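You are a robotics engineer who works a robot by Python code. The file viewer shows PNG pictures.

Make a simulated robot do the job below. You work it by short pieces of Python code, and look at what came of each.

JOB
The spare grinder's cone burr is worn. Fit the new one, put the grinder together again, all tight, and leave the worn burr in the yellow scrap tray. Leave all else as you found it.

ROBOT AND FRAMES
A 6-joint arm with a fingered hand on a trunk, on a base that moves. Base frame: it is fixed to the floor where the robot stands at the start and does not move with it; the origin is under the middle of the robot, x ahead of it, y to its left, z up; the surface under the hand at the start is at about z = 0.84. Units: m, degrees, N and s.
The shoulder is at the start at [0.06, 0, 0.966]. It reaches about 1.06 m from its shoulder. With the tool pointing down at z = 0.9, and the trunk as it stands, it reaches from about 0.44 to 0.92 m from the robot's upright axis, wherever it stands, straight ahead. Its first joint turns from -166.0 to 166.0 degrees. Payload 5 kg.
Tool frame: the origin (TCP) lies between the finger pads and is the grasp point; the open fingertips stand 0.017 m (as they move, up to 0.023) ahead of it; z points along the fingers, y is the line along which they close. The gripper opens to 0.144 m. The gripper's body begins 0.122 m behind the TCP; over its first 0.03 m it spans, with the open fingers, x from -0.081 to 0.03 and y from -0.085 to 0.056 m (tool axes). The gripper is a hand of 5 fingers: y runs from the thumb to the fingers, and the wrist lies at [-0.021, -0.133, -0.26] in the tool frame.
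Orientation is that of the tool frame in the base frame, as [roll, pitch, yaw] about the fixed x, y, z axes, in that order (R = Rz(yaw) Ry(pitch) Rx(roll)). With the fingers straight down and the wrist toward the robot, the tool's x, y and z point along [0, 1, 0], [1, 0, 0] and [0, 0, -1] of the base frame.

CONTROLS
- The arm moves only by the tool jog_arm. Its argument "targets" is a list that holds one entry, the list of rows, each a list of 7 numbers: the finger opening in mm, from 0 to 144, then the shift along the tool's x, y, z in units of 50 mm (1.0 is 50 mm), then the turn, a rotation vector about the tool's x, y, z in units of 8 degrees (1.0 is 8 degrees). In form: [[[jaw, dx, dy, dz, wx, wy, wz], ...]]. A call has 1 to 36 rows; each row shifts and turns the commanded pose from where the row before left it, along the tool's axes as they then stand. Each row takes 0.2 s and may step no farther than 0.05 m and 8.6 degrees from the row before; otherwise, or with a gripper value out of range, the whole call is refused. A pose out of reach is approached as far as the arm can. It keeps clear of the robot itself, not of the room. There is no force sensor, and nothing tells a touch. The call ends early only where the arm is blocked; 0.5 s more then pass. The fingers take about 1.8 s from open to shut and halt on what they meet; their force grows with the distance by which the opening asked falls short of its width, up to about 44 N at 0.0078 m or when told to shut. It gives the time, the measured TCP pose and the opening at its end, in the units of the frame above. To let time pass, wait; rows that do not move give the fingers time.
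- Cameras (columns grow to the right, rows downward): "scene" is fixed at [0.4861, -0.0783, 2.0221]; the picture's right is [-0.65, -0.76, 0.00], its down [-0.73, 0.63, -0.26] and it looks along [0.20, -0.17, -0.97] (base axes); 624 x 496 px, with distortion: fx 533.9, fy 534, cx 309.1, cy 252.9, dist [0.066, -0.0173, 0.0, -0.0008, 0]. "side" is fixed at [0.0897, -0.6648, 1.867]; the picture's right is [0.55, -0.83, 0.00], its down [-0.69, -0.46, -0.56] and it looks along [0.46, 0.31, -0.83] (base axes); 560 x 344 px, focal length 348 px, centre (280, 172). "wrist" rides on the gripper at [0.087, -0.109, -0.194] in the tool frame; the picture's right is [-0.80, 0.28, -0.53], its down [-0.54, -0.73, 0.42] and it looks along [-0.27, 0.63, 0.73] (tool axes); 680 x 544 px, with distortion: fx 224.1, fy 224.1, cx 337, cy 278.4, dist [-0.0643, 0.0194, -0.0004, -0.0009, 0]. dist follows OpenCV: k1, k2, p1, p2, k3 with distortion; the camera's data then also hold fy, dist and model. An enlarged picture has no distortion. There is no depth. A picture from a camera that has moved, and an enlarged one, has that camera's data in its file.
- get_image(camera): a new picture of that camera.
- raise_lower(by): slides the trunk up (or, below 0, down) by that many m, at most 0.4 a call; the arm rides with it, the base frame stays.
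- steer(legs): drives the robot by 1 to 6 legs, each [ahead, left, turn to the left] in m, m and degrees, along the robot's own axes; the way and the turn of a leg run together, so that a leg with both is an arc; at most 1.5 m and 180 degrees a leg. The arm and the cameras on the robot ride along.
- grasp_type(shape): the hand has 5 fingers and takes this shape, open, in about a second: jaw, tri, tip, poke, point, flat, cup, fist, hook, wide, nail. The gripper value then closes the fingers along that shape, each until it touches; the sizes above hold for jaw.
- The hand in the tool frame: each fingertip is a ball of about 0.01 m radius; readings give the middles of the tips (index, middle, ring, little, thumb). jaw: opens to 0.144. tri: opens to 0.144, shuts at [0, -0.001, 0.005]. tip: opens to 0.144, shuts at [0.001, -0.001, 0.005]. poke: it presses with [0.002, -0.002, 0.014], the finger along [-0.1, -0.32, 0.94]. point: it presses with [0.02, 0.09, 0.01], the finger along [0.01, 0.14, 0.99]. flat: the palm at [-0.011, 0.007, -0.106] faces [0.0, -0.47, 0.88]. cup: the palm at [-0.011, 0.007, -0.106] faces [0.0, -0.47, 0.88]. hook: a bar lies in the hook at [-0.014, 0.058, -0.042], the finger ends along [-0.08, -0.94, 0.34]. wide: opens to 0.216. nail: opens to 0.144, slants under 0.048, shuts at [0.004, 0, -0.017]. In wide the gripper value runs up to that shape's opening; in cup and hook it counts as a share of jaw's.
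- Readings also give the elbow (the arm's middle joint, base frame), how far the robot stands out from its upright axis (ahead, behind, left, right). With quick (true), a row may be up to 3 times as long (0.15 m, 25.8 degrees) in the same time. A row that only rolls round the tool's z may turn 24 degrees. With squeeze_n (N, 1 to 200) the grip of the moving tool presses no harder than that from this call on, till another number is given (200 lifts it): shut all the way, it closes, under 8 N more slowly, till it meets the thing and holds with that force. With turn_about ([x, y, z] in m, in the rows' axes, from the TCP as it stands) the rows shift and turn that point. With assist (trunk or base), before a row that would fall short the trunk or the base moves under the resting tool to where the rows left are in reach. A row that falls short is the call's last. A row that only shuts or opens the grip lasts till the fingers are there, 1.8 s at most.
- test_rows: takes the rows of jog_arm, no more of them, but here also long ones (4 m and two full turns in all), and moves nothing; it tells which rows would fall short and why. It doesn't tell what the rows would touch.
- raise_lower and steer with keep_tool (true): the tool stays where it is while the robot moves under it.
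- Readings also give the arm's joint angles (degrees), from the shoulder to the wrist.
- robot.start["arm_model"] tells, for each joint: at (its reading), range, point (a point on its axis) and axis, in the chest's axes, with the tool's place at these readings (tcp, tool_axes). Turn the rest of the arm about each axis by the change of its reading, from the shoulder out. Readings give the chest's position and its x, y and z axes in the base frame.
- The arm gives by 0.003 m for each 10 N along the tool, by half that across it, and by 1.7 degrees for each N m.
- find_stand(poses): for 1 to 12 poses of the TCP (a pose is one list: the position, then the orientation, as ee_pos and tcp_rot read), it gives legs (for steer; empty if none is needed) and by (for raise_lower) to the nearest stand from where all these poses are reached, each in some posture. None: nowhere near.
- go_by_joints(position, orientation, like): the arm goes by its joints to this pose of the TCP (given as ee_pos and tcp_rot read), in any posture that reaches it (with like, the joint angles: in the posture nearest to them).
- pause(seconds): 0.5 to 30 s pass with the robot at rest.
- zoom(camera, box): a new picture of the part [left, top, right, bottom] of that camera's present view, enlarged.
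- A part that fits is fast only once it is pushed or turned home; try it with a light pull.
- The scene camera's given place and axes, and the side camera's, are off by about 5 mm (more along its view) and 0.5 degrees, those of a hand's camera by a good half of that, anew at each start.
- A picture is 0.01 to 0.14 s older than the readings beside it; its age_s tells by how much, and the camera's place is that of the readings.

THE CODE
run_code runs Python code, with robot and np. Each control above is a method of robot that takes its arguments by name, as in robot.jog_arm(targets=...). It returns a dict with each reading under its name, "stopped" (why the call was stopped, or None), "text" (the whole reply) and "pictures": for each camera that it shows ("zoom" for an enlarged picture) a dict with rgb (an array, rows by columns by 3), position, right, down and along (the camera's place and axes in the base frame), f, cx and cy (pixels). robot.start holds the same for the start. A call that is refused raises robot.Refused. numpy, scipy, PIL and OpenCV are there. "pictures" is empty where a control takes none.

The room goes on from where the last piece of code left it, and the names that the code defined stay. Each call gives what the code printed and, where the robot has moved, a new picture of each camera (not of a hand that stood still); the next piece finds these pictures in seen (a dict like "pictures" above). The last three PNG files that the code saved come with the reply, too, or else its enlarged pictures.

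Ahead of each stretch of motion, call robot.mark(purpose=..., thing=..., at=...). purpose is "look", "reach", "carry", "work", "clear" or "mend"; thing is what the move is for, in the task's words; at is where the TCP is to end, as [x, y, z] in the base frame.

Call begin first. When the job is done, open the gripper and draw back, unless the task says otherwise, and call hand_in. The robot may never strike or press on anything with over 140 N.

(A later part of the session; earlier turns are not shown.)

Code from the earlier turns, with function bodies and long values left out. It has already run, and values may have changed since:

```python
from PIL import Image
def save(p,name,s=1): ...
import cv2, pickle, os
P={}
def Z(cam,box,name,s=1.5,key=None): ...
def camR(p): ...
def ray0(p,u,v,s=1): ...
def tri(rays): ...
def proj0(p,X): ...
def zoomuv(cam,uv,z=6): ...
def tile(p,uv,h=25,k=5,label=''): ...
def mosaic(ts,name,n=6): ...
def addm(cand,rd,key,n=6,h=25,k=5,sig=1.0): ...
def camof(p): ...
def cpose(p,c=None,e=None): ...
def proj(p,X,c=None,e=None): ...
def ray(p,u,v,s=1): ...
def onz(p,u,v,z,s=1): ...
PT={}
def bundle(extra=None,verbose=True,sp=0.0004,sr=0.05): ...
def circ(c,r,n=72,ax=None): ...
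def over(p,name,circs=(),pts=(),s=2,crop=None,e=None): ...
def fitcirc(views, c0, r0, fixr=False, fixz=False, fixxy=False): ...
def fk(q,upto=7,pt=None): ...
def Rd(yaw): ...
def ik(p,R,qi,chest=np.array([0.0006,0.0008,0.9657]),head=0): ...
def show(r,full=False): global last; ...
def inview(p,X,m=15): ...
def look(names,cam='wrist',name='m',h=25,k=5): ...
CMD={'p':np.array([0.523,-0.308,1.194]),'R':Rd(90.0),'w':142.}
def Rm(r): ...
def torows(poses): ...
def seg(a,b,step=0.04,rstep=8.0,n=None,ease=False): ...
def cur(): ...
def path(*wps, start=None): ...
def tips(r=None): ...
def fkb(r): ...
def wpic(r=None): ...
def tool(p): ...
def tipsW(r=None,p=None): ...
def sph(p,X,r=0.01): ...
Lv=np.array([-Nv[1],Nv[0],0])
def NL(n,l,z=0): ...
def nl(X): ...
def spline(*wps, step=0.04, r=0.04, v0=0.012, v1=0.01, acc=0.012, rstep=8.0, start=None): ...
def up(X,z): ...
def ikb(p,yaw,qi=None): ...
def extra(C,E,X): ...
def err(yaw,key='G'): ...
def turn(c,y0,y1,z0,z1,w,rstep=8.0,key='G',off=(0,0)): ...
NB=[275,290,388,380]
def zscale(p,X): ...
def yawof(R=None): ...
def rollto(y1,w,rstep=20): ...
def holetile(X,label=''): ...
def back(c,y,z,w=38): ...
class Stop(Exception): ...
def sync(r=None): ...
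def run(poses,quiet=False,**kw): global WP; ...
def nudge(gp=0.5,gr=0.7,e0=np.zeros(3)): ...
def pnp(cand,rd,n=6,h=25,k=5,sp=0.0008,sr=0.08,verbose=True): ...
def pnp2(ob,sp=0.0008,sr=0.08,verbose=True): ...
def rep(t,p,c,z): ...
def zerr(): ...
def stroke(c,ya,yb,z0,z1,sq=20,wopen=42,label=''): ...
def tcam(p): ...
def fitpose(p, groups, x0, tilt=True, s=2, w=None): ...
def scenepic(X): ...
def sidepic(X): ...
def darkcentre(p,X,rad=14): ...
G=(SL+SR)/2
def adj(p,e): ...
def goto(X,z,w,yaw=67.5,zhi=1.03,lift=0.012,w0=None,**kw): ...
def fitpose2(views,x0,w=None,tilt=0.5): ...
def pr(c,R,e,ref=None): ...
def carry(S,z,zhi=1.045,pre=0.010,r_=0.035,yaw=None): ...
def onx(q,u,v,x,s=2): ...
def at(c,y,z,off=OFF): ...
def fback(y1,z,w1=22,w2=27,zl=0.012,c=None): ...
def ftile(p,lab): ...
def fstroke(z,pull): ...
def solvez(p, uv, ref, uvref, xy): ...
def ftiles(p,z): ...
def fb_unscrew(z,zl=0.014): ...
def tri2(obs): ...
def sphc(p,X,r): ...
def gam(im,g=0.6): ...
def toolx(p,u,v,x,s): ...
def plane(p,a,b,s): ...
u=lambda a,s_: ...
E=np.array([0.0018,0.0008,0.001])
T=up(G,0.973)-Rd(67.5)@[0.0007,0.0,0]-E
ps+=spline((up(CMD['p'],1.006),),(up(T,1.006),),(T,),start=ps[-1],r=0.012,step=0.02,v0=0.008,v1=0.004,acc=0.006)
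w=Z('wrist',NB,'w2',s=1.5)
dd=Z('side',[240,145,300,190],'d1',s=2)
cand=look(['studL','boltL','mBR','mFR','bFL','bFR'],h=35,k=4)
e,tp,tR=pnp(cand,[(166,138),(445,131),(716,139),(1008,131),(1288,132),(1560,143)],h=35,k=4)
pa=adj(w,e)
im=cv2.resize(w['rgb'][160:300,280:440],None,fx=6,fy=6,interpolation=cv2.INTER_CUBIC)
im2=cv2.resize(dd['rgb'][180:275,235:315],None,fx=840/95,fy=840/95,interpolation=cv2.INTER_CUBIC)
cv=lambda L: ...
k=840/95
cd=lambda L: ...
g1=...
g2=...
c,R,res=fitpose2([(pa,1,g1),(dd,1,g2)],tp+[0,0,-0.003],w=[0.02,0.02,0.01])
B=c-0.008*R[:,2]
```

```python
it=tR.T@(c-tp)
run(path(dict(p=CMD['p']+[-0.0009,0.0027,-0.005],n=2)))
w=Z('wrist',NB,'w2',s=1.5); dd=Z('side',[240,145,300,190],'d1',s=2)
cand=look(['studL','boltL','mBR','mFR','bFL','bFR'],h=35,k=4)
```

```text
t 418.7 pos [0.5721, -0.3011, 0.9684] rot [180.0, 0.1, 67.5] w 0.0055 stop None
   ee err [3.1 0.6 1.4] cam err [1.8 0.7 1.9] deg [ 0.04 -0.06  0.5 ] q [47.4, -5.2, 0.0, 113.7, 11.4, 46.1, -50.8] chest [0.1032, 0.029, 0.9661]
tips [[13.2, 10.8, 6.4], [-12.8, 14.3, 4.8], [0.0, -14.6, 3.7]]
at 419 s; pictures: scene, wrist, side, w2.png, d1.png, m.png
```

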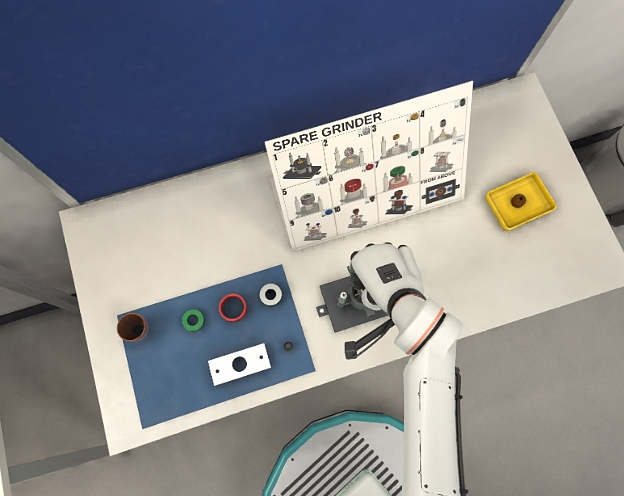

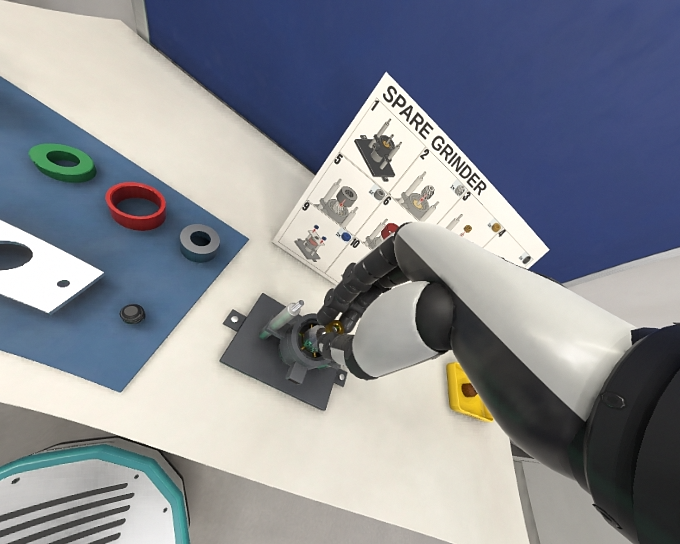

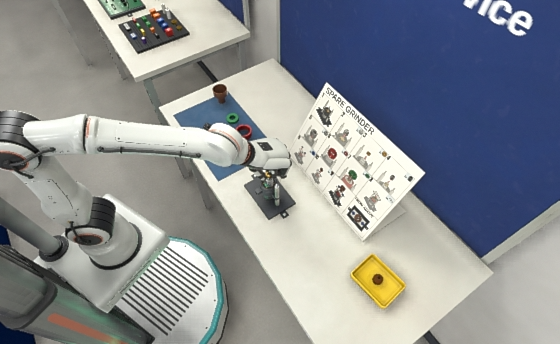

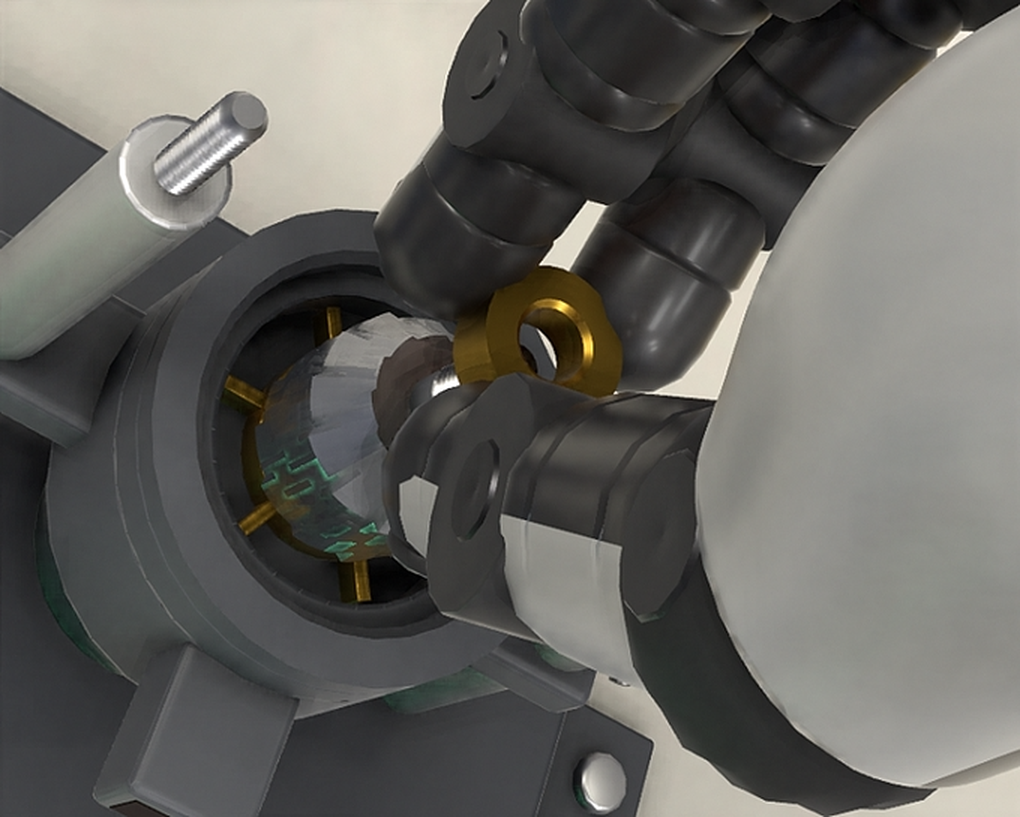

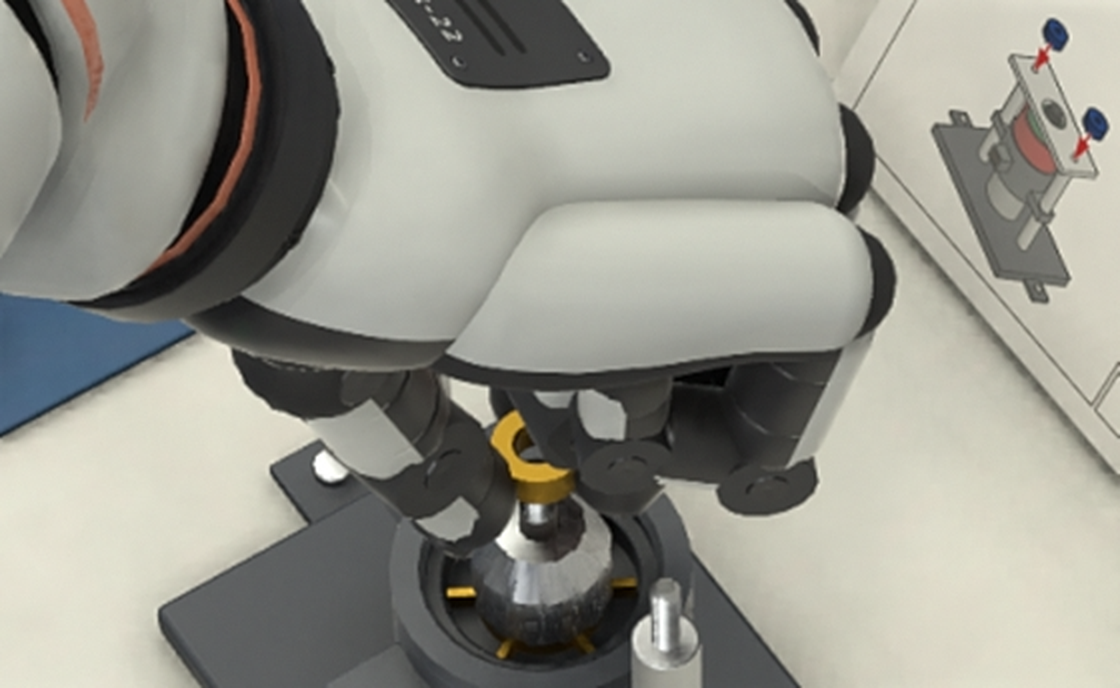

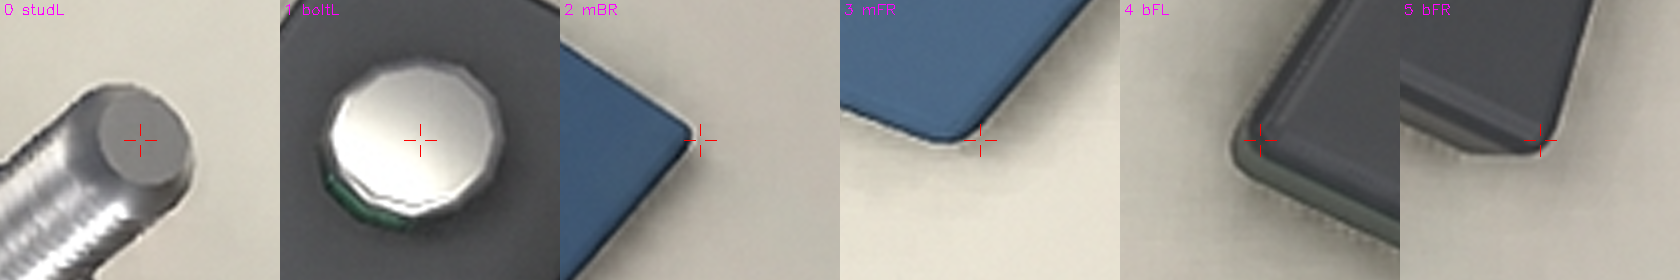

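```python
e,tp,tR=pnp(cand,[(143,139),(416,135),(692,136),(952,146),(1250,148),(1532,153)],h=35,k=4)
c=tp+tR@(it+[0.0002,0,0]); off=c-up(G,c[2])-[0.0001,0,0]; print(c,off*1000)
robot.mark(purpose='carry',thing='brass spacer',at=[0.571,-0.3012,0.949])
p0=CMD['p']-[off[0]*0.8,off[1]*0.8,0]; dz=0.9490-tp[2]
run(path(dict(p=p0+[0,0,-0.006],step=0.002),dict(p=p0+[0,0,dz],step=0.004)))
w=Z('wrist',NB,'w2',s=1.5); dd=Z('side',[240,145,300,190],'d1',s=2)
```

```text
pnp res 1.67 e [ 0.21 -0.04 -1.01] [-0.11 -0.02  0.06] tool [ 0.5711 -0.3013  0.9681] err [2.16 0.41 1.12] [-0.06 -0.08  0.55]
[ 0.5724 -0.3029  0.9672] [0.3551 0.0072 0.    ]
t 420.5 pos [0.5711, -0.3014, 0.9519] rot [179.8, 0.1, 67.6] w 0.0059 stop None
   ee err [2.4 0.3 4. ] cam err [ 3.2 -0.5  4.4] deg [-0.12 -0.21  0.54] q [47.5, -4.6, 0.0, 115.4, 13.6, 43.4, -51.9] chest [0.103, 0.0291, 0.9662]
tips [[13.2, 10.8, 6.4], [-12.8, 14.3, 4.8], [0.0, -14.6, 3.7]]
at 421 s; pictures: scene, wrist, side, w2.png, d1.png
```

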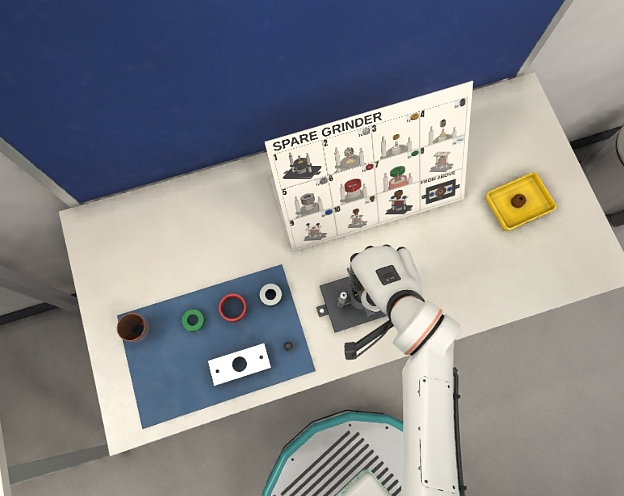

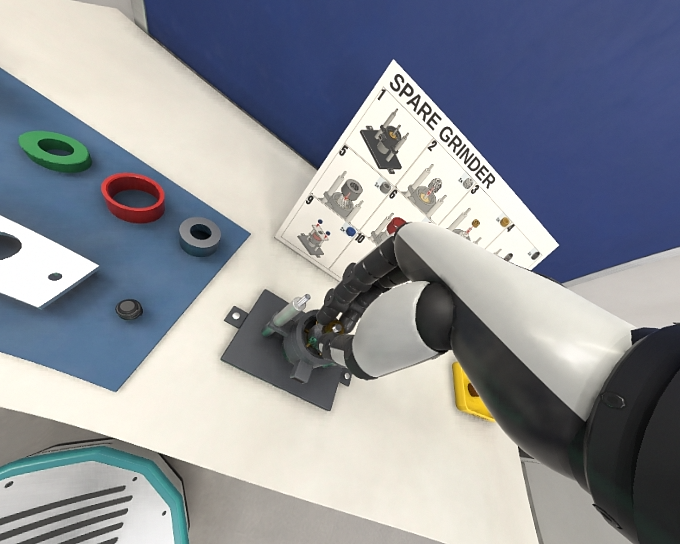

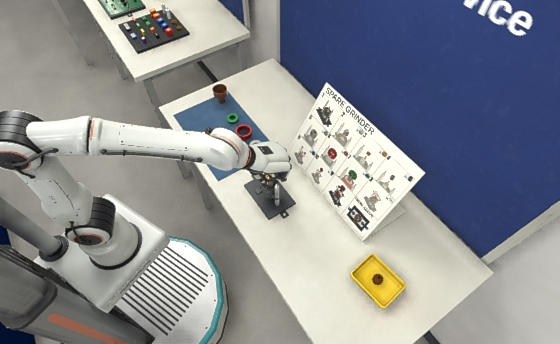

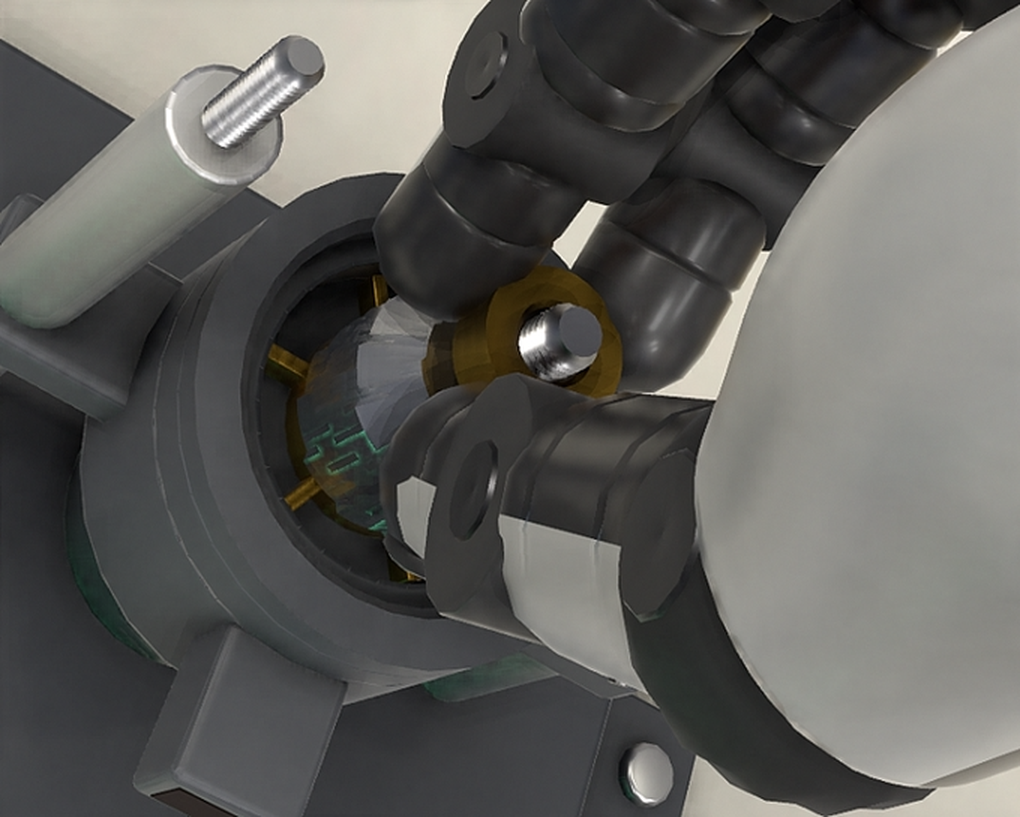

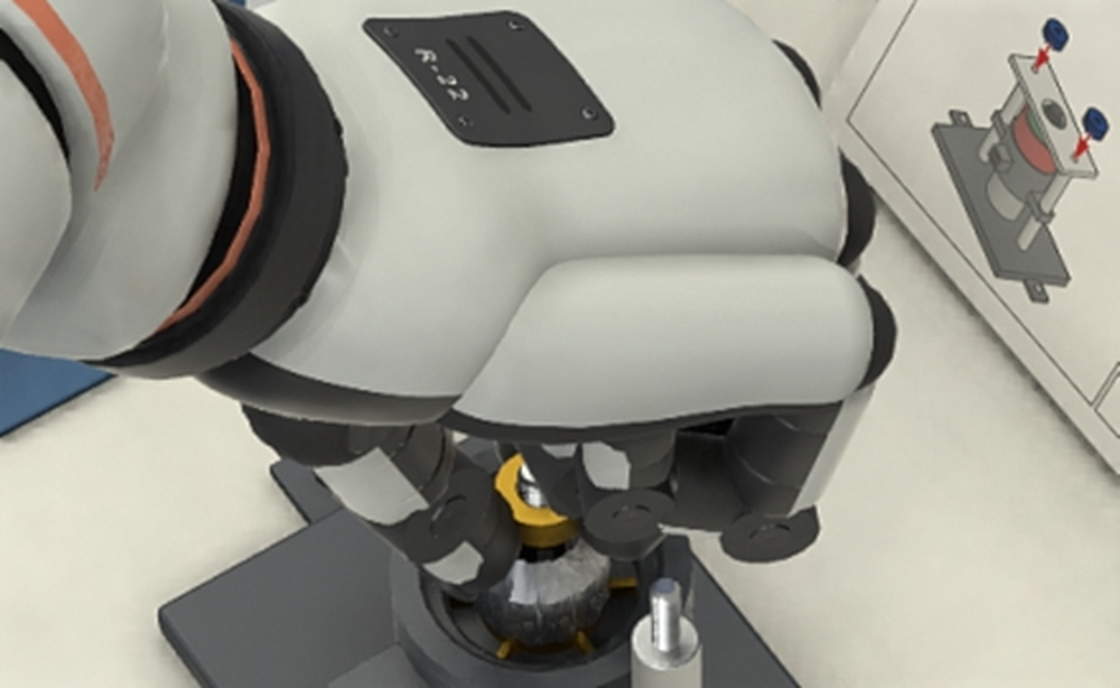

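```python
robot.mark(purpose='clear',thing='brass spacer',at=[0.571,-0.302,0.953])
run(path(dict(p=CMD['p']+[0.0003,-0.0008,0.003],w=26,n=1),dict(w=28,n=2)))
w=Z('wrist',NB,'w2',s=1.5); dd=Z('side',[240,145,300,190],'d1',s=2)
cand=look(['studL','boltL','mBR','mFR','bFL','shaft'],h=35,k=4)
```

```text
t 422.4 pos [0.5716, -0.3017, 0.9522] rot [-179.9, 0.0, 67.6] w 0.0261 stop None
   ee err [2.6 0.8 1.3] cam err [2.3 0.2 2. ] deg [-0.06 -0.07  0.61] q [47.5, -4.4, 0.0, 115.1, 13.2, 43.8, -51.7] chest [0.1031, 0.029, 0.9661]
tips [[12.8, 23.5, 5.5], [-13.5, 23.9, 6.1], [0.3, -26.9, 4.7]]
at 422 s; pictures: scene, wrist, side, w2.png, d1.png, m.png
```

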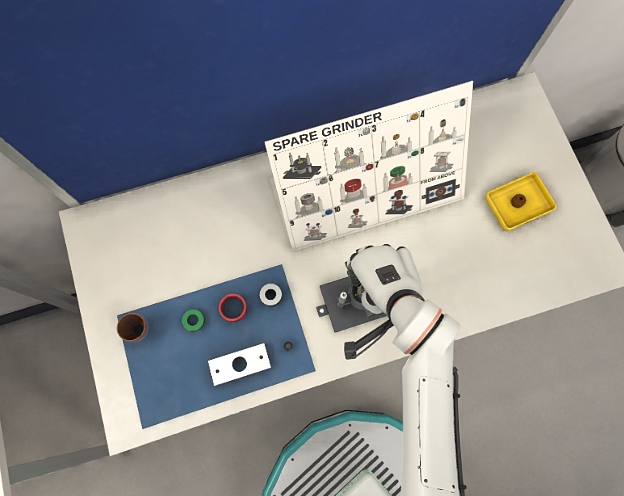

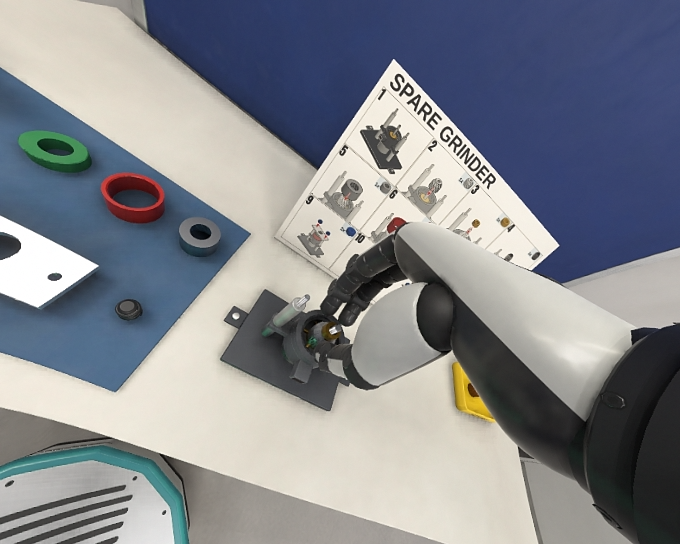

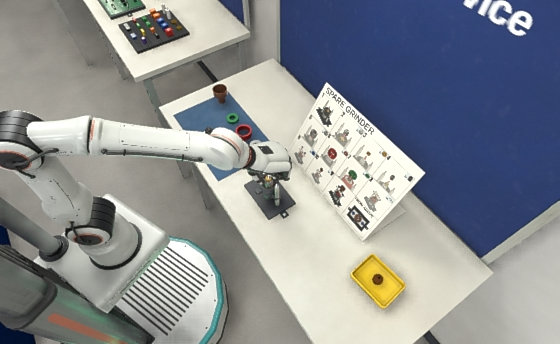

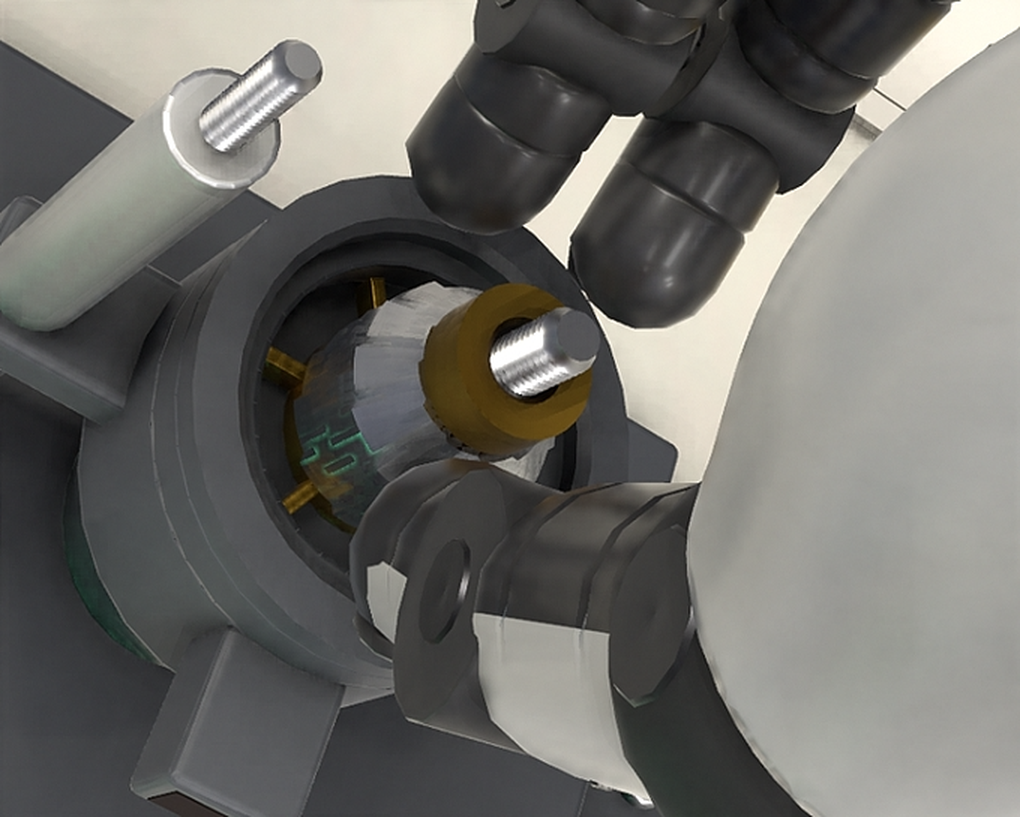

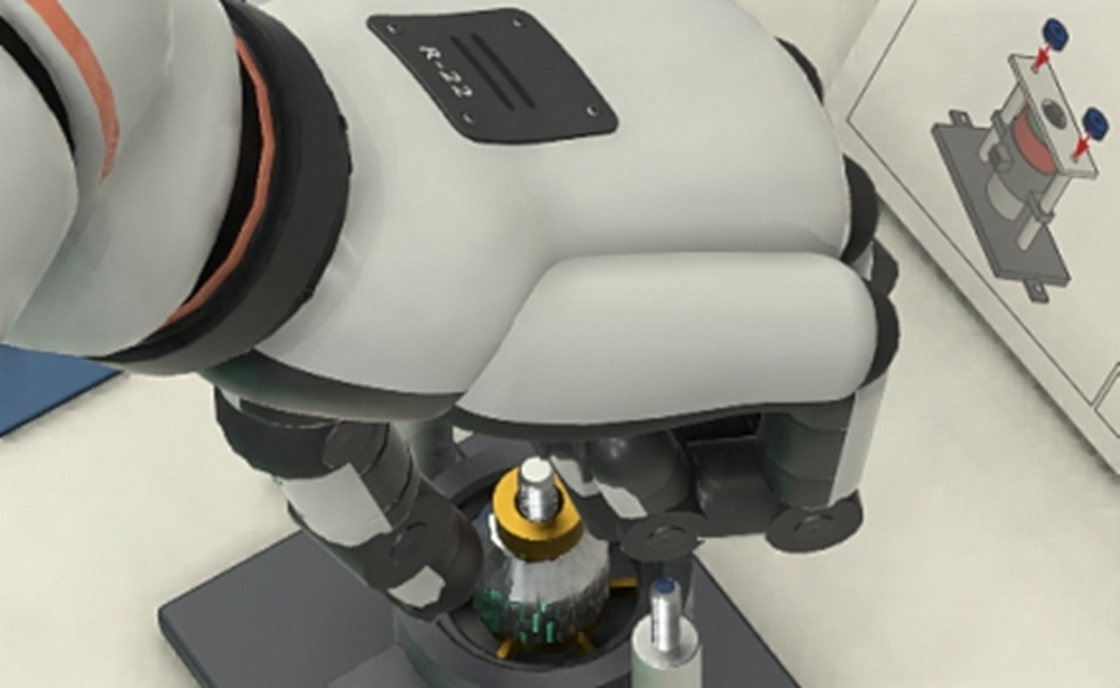

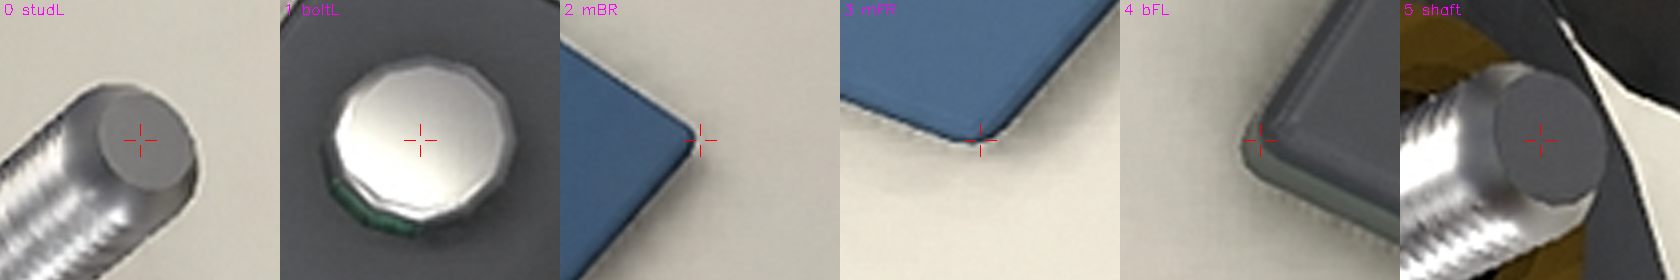

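```python
FN=np.array([0.595,-0.111,0.8633])
s=scenepic(FN); dd=sidepic(FN)
a=tile(s,proj(s,FN),70,6); b=tile(dd,proj(dd,FN),70,6)
Image.fromarray(gam(np.hstack([a,b]))).save('m.png')
```

```text
at 422 s; pictures: m.png
```

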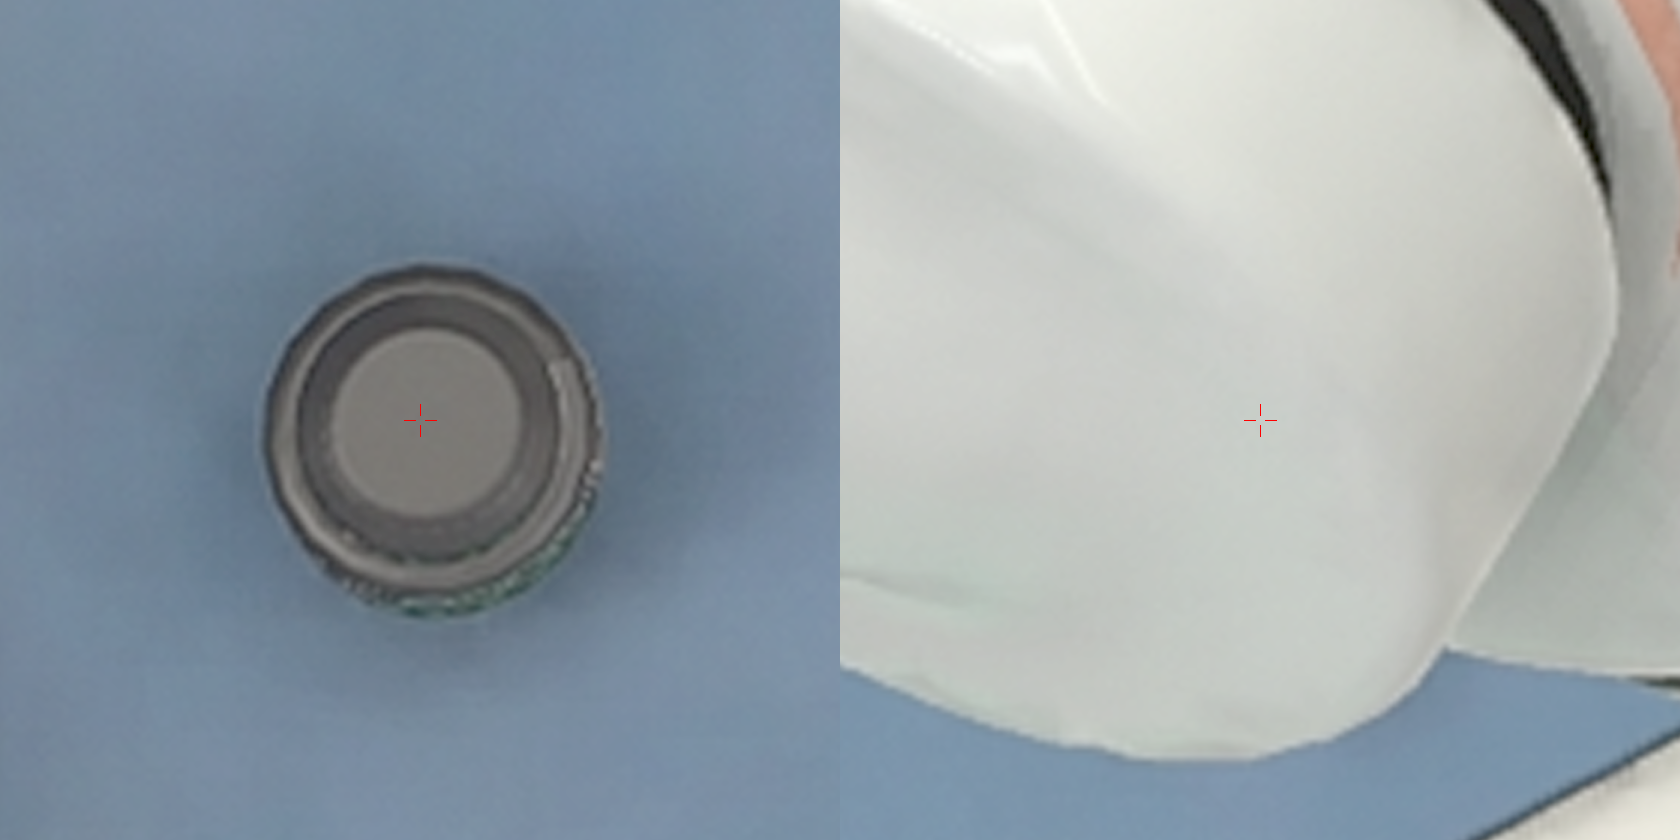

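```python
FN=onz(s,*(proj(s,FN)+np.array([7,2])/6),0.8633,1); print(FN)
robot.mark(purpose='reach',thing='feed nut',at=[round(FN[0],3),round(FN[1],3),0.864])
T=FN-Rd(67.5)@[0,-0.0005,0]-[0.0012,0.0015,0]
ps=path(dict(p=CMD['p']+[0,0,0.012],step=0.006))
ps+=spline((up(CMD['p'],1.02),),(up(T,1.01),67.1,32),(up(T,0.878),67.1,32),start=ps[-1],r=0.05,v1=0.007)
run(ps)
w=Z('wrist',NB,'w2',s=1.5); dd=sidepic(FN); save(dd,'d.png',1.5)
```

```text
[ 0.5946 -0.1112  0.8633]
t 425.5 pos [0.5942, -0.1125, 0.8811] rot [-179.9, 0.0, 67.6] w 0.0284 stop None
   ee err [0.3 0.4 3.1] cam err [-0.1  0.7  2.5] deg [0.03 0.11 0.51] q [20.5, -14.8, 0.0, 135.5, -9.6, 25.9, -2.1] chest [0.1031, 0.0294, 0.9661]
tips [[11.8, 26.1, 6.6], [-12.3, 25.0, 5.8], [0.2, -27.2, 4.9]]
at 425 s; pictures: scene, wrist, side, w2.png, d.png
```

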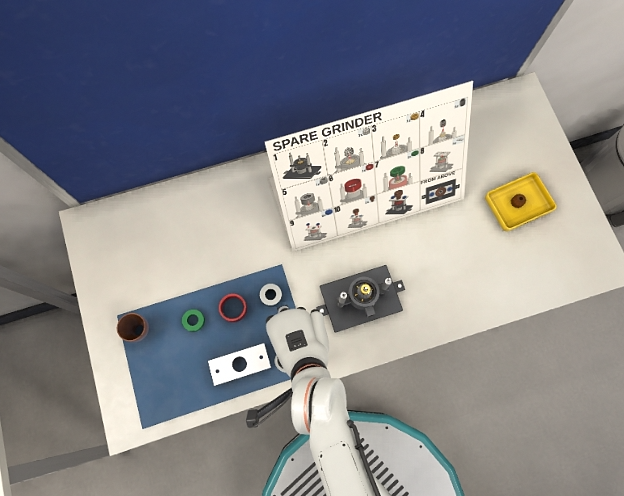

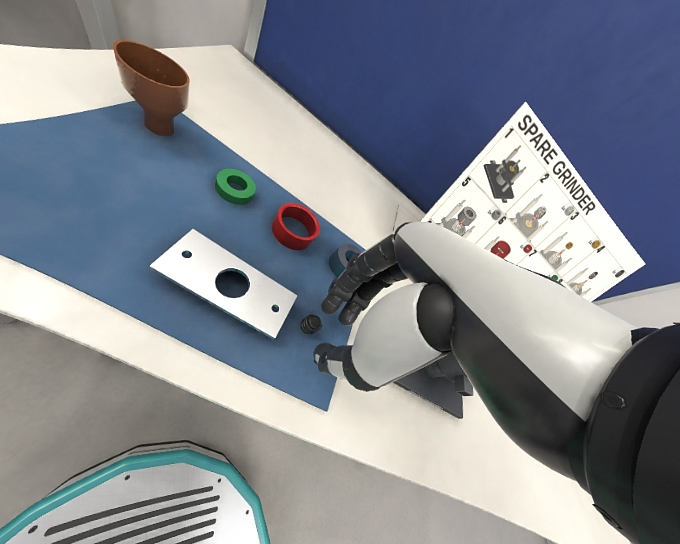

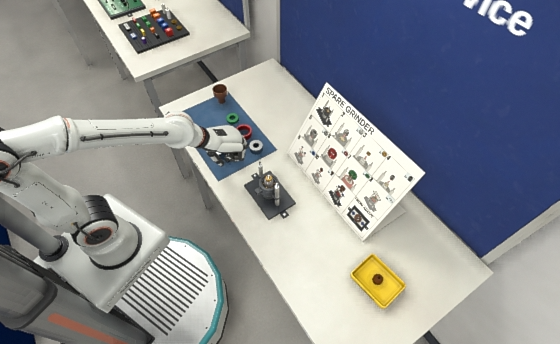

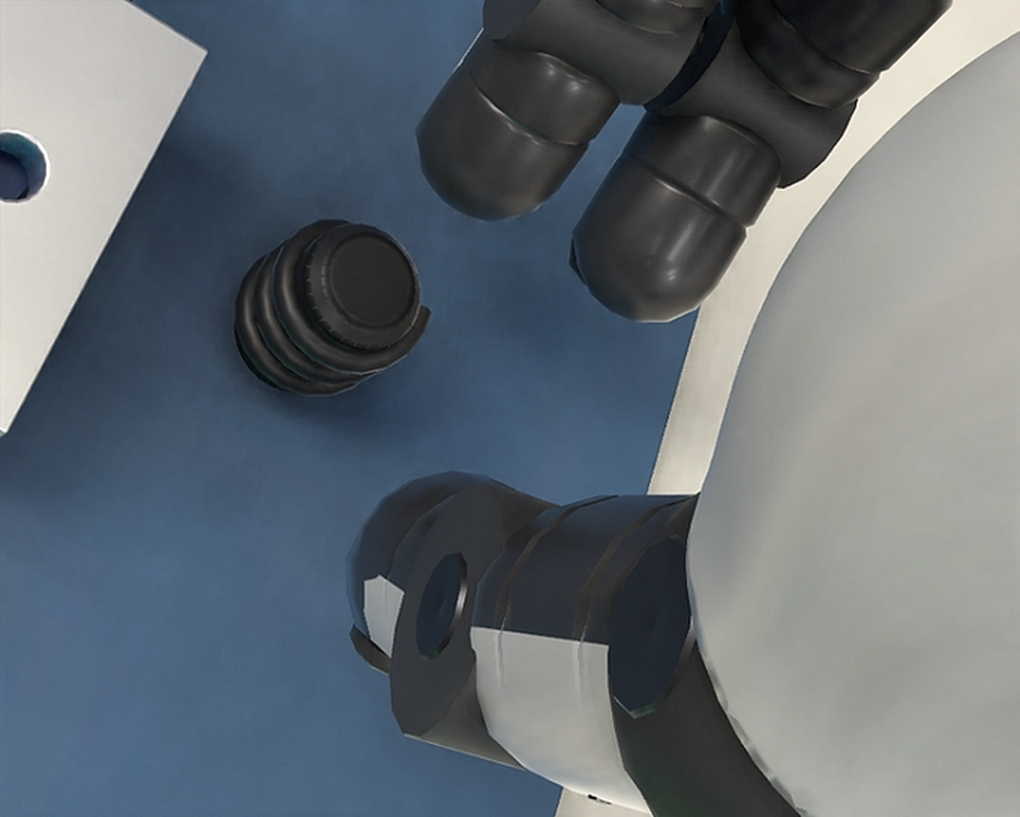

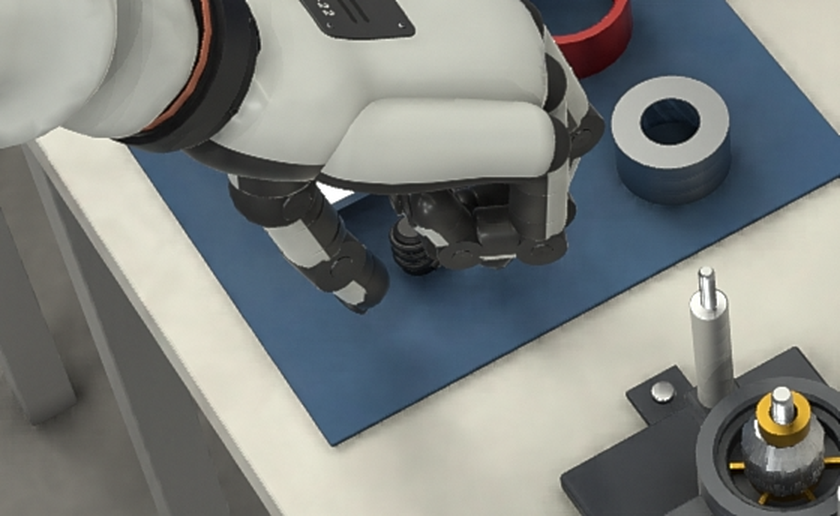

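```python
w=Z('wrist',NB,'w2',s=1.5); dd=sidepic(FN)
tp,tR=tool(w); X=onz(w,372,280,0.8633,1.5); print(X,FN,tp,tR.T@(X-tp)*1000)
cs=[(X,0.006),(X-[0,0,0.022],0.010),(FN,0.006)]
Image.fromarray(gam(over(w,None,circs=cs,s=2,crop=[200,200,800,650]))).save('o.png'); Image.fromarray(gam(over(dd,None,circs=cs,s=5,crop=[1100,600,1700,1050]))).save('o2.png')
```

```text
[ 0.6055 -0.0979  0.8633] [ 0.5946 -0.1112  0.8633] [ 0.5938 -0.1121  0.8806] [17.665   5.5066 17.241 ]
at 425 s; pictures: w2.png, o.png, o2.png
```

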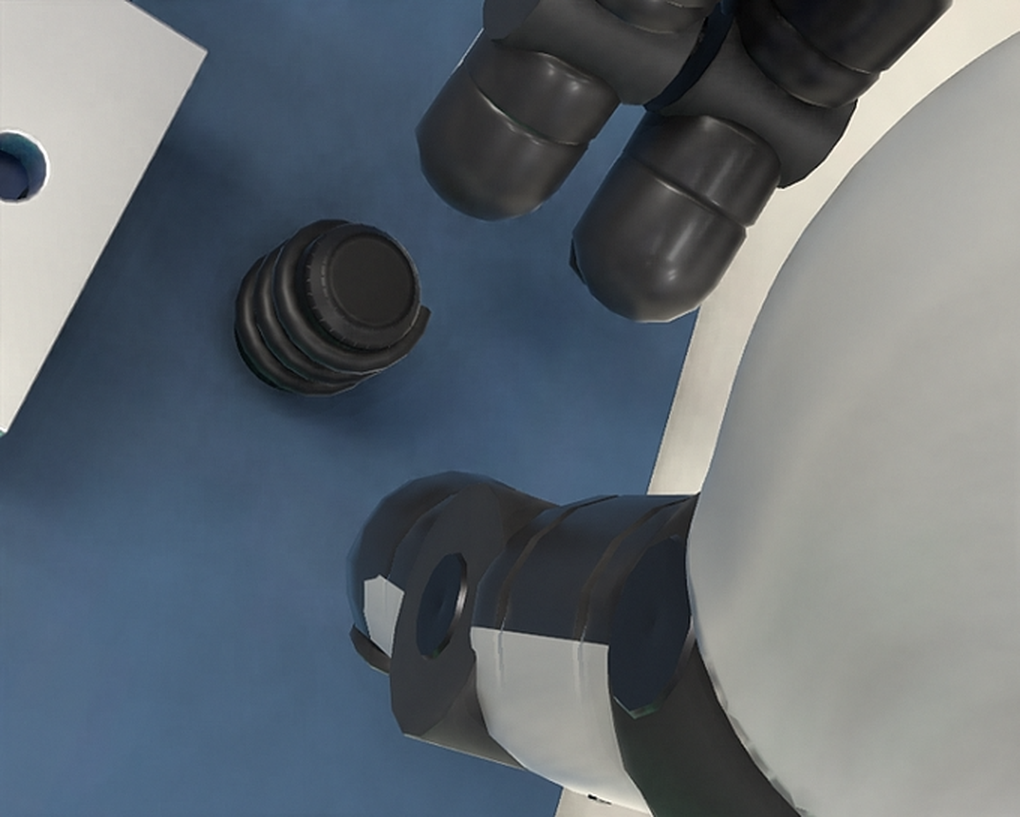

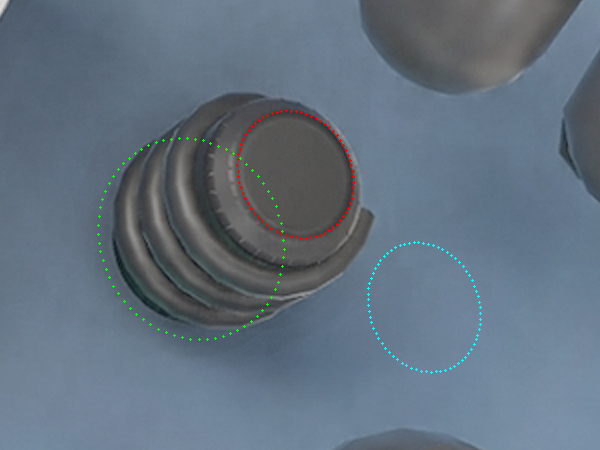

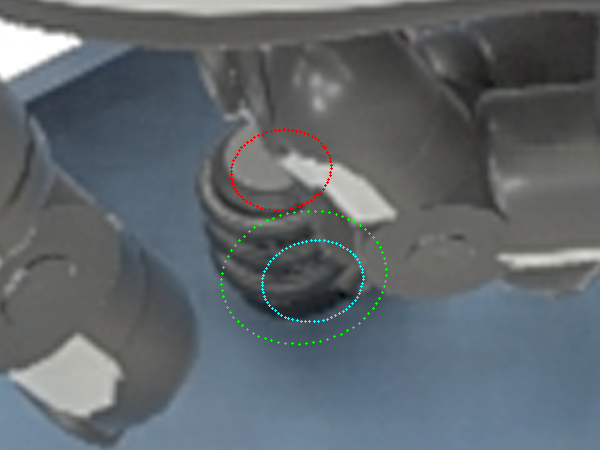

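```python
for p_,R_,w_ in ps: print(np.round(p_,4),round(yawof(R_),1),round(w_,1))
print(last['text'])
w3=Z('wrist',[130,190,360,374],'w3',s=1.5)
PL=np.array([0.633,-0.007,0.8615]); 
over(w3,'o',circs=[(PL,0.0158),(PL+0.048*np.r_[Lv[:2],0],0.0042),(PL-0.048*np.r_[Lv[:2],0],0.0042),(np.array([0.738,-0.072,0.8645]),0.0296),(FN,0.006)],pts=[PT['mFR']],s=2)
```

```text
[ 0.569  -0.3025  0.9569] 67.1 28.0
[ 0.569  -0.3025  0.9629] 67.1 28.0
[ 0.569  -0.3025  0.9803] 67.1 28.0
[ 0.5698 -0.2966  1.0074] 67.1 28.0
[ 0.5744 -0.2614  1.0176] 67.1 28.9
[ 0.5795 -0.2229  1.0158] 67.1 29.7
[ 0.5845 -0.1845  1.0138] 67.1 30.5
[ 0.5895 -0.1463  1.0102] 67.1 31.3
[ 0.5933 -0.1176  0.9863] 67.1 32.0
[ 0.5939 -0.1129  0.948 ] 67.1 32.0
[ 0.5939 -0.1129  0.9133] 67.1 32.0
[ 0.5939 -0.1129  0.8899] 67.1 32.0
[ 0.5939 -0.1129  0.878 ] 67.1 32.0
time_s: 425.5
ee_pos: [0.5942, -0.1125, 0.8811]
tcp_rot: [-179.9, 0.0, 67.6]
grip_width: 0.0284
shape: tri
fingertips: [[0.0118, 0.0261, 0.0066], [-0.0123, 0.025, 0.0058], [-0.0353, -0.0102, -0.0785], [-0.0508, -0.0107, -0.0882], [0.0002, -0.0272, 0.0049]]
joint angles: [20.5, -14.8, 0.0, 135.5, -9.6, 25.9, -2.1]
elbow: [0.1132, 0.0518, 1.3186]
joints allow a turn about the tool's z of: [0.0, 0.0]
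trunk travel left (down, up): [-0.375, 0.215]
robot x, y, heading: [0.1025, 0.031, 0.1]
stands out: [0.565, 0.319, 0.319, 0.319]
chest position: [0.1031, 0.0294, 0.9661]
chest axes: [[1.0, 0.0013, -0.0003], [-0.0013, 1.0, -0.0001], [0.0003, 0.0001, 1.0]]
at 425 s; pictures: w3.png, o.png
```

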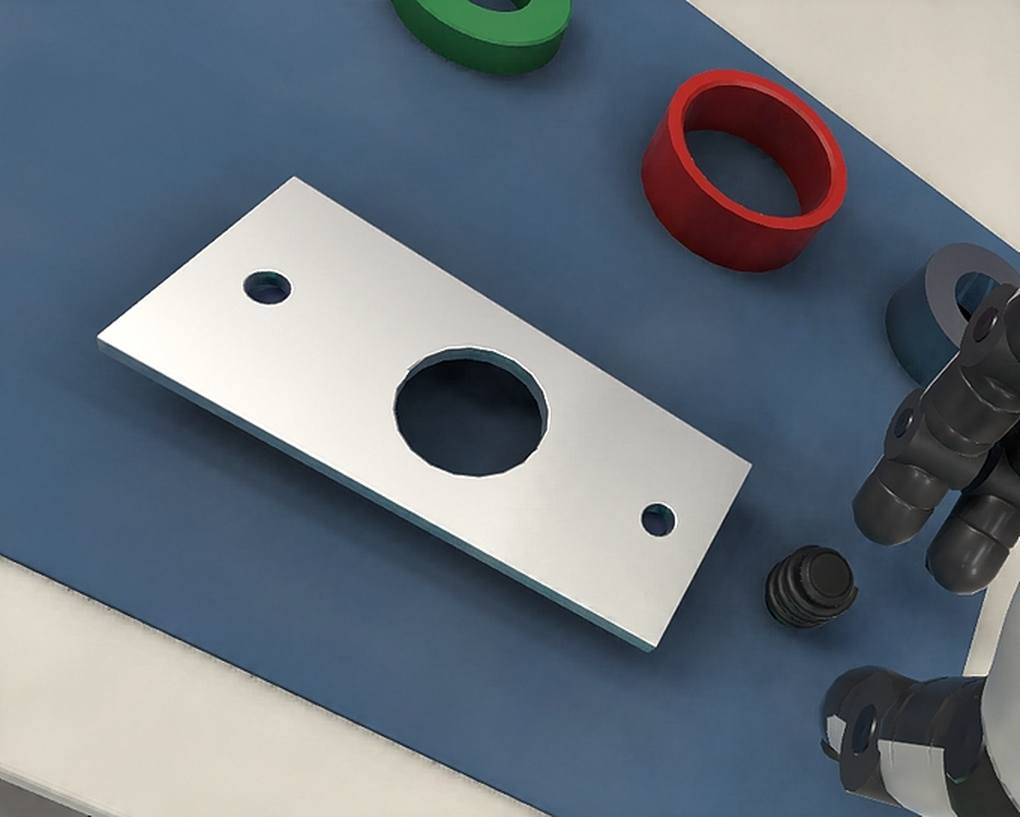

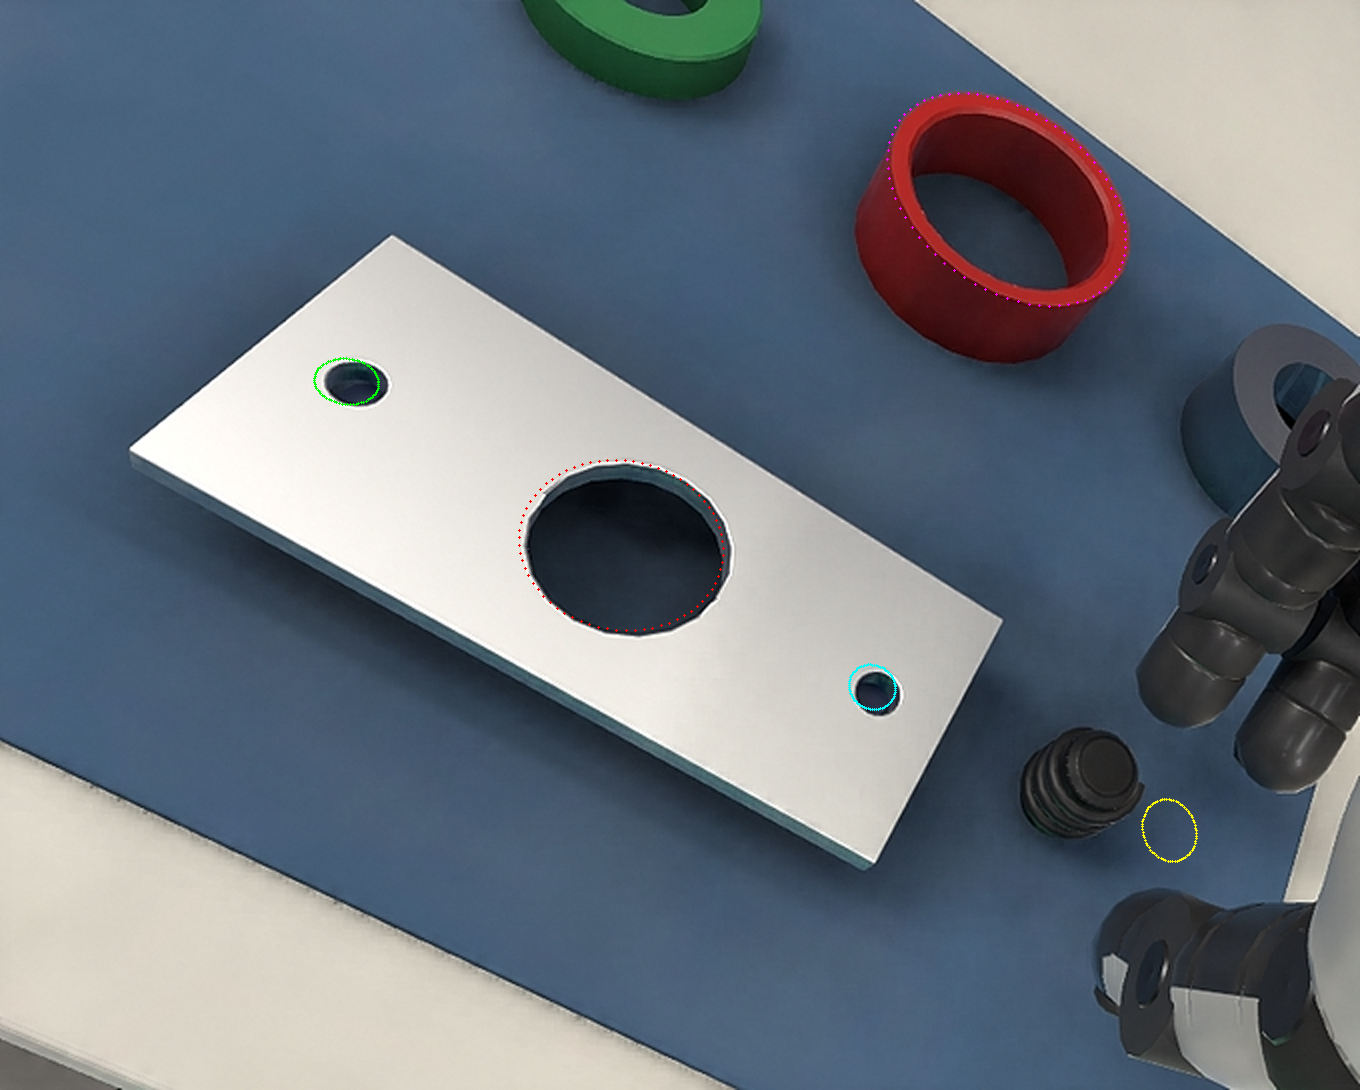

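```python
FN=np.array([0.6052,-0.0975,0.8633])
robot.mark(purpose='reach',thing='feed nut',at=[0.6056,-0.0977,0.864])
tpm=(tp+np.array(last['ee_pos']))/2
d=FN-Rd(67.5)@[0,-0.0005,0]-tpm; d[2]=0; print(d*1000)
Ly=CMD['R'][:,1]; dy=Ly*(d@Ly); p0=CMD['p'].copy()
run(path(dict(p=p0+dy+(d-dy)*0.3,n=1),dict(p=p0+d+[0,0,-0.003],n=2),dict(p=p0+d+[0,0,0.8645-tpm[2]],step=0.005)))
w=Z('wrist',NB,'w2',s=1.5); dd=sidepic(FN); save(dd,'d.png',1.5)
```

```text
[11.6847 14.6198  0.    ]
t 426.9 pos [0.6062, -0.0963, 0.8647] rot [-179.9, 0.0, 67.6] w 0.0284 stop None
   ee err [0.6 2.  3. ] cam err [-0.4  1.   0.9] deg [-0.07  0.02  0.46] q [17.3, -12.2, 0.0, 135.9, -15.0, 22.8, 7.1] chest [0.1032, 0.0294, 0.966]
tips [[11.8, 26.1, 6.6], [-12.3, 25.0, 5.8], [0.2, -27.2, 4.9]]
at 427 s; pictures: scene, wrist, side, w2.png, d.png
```

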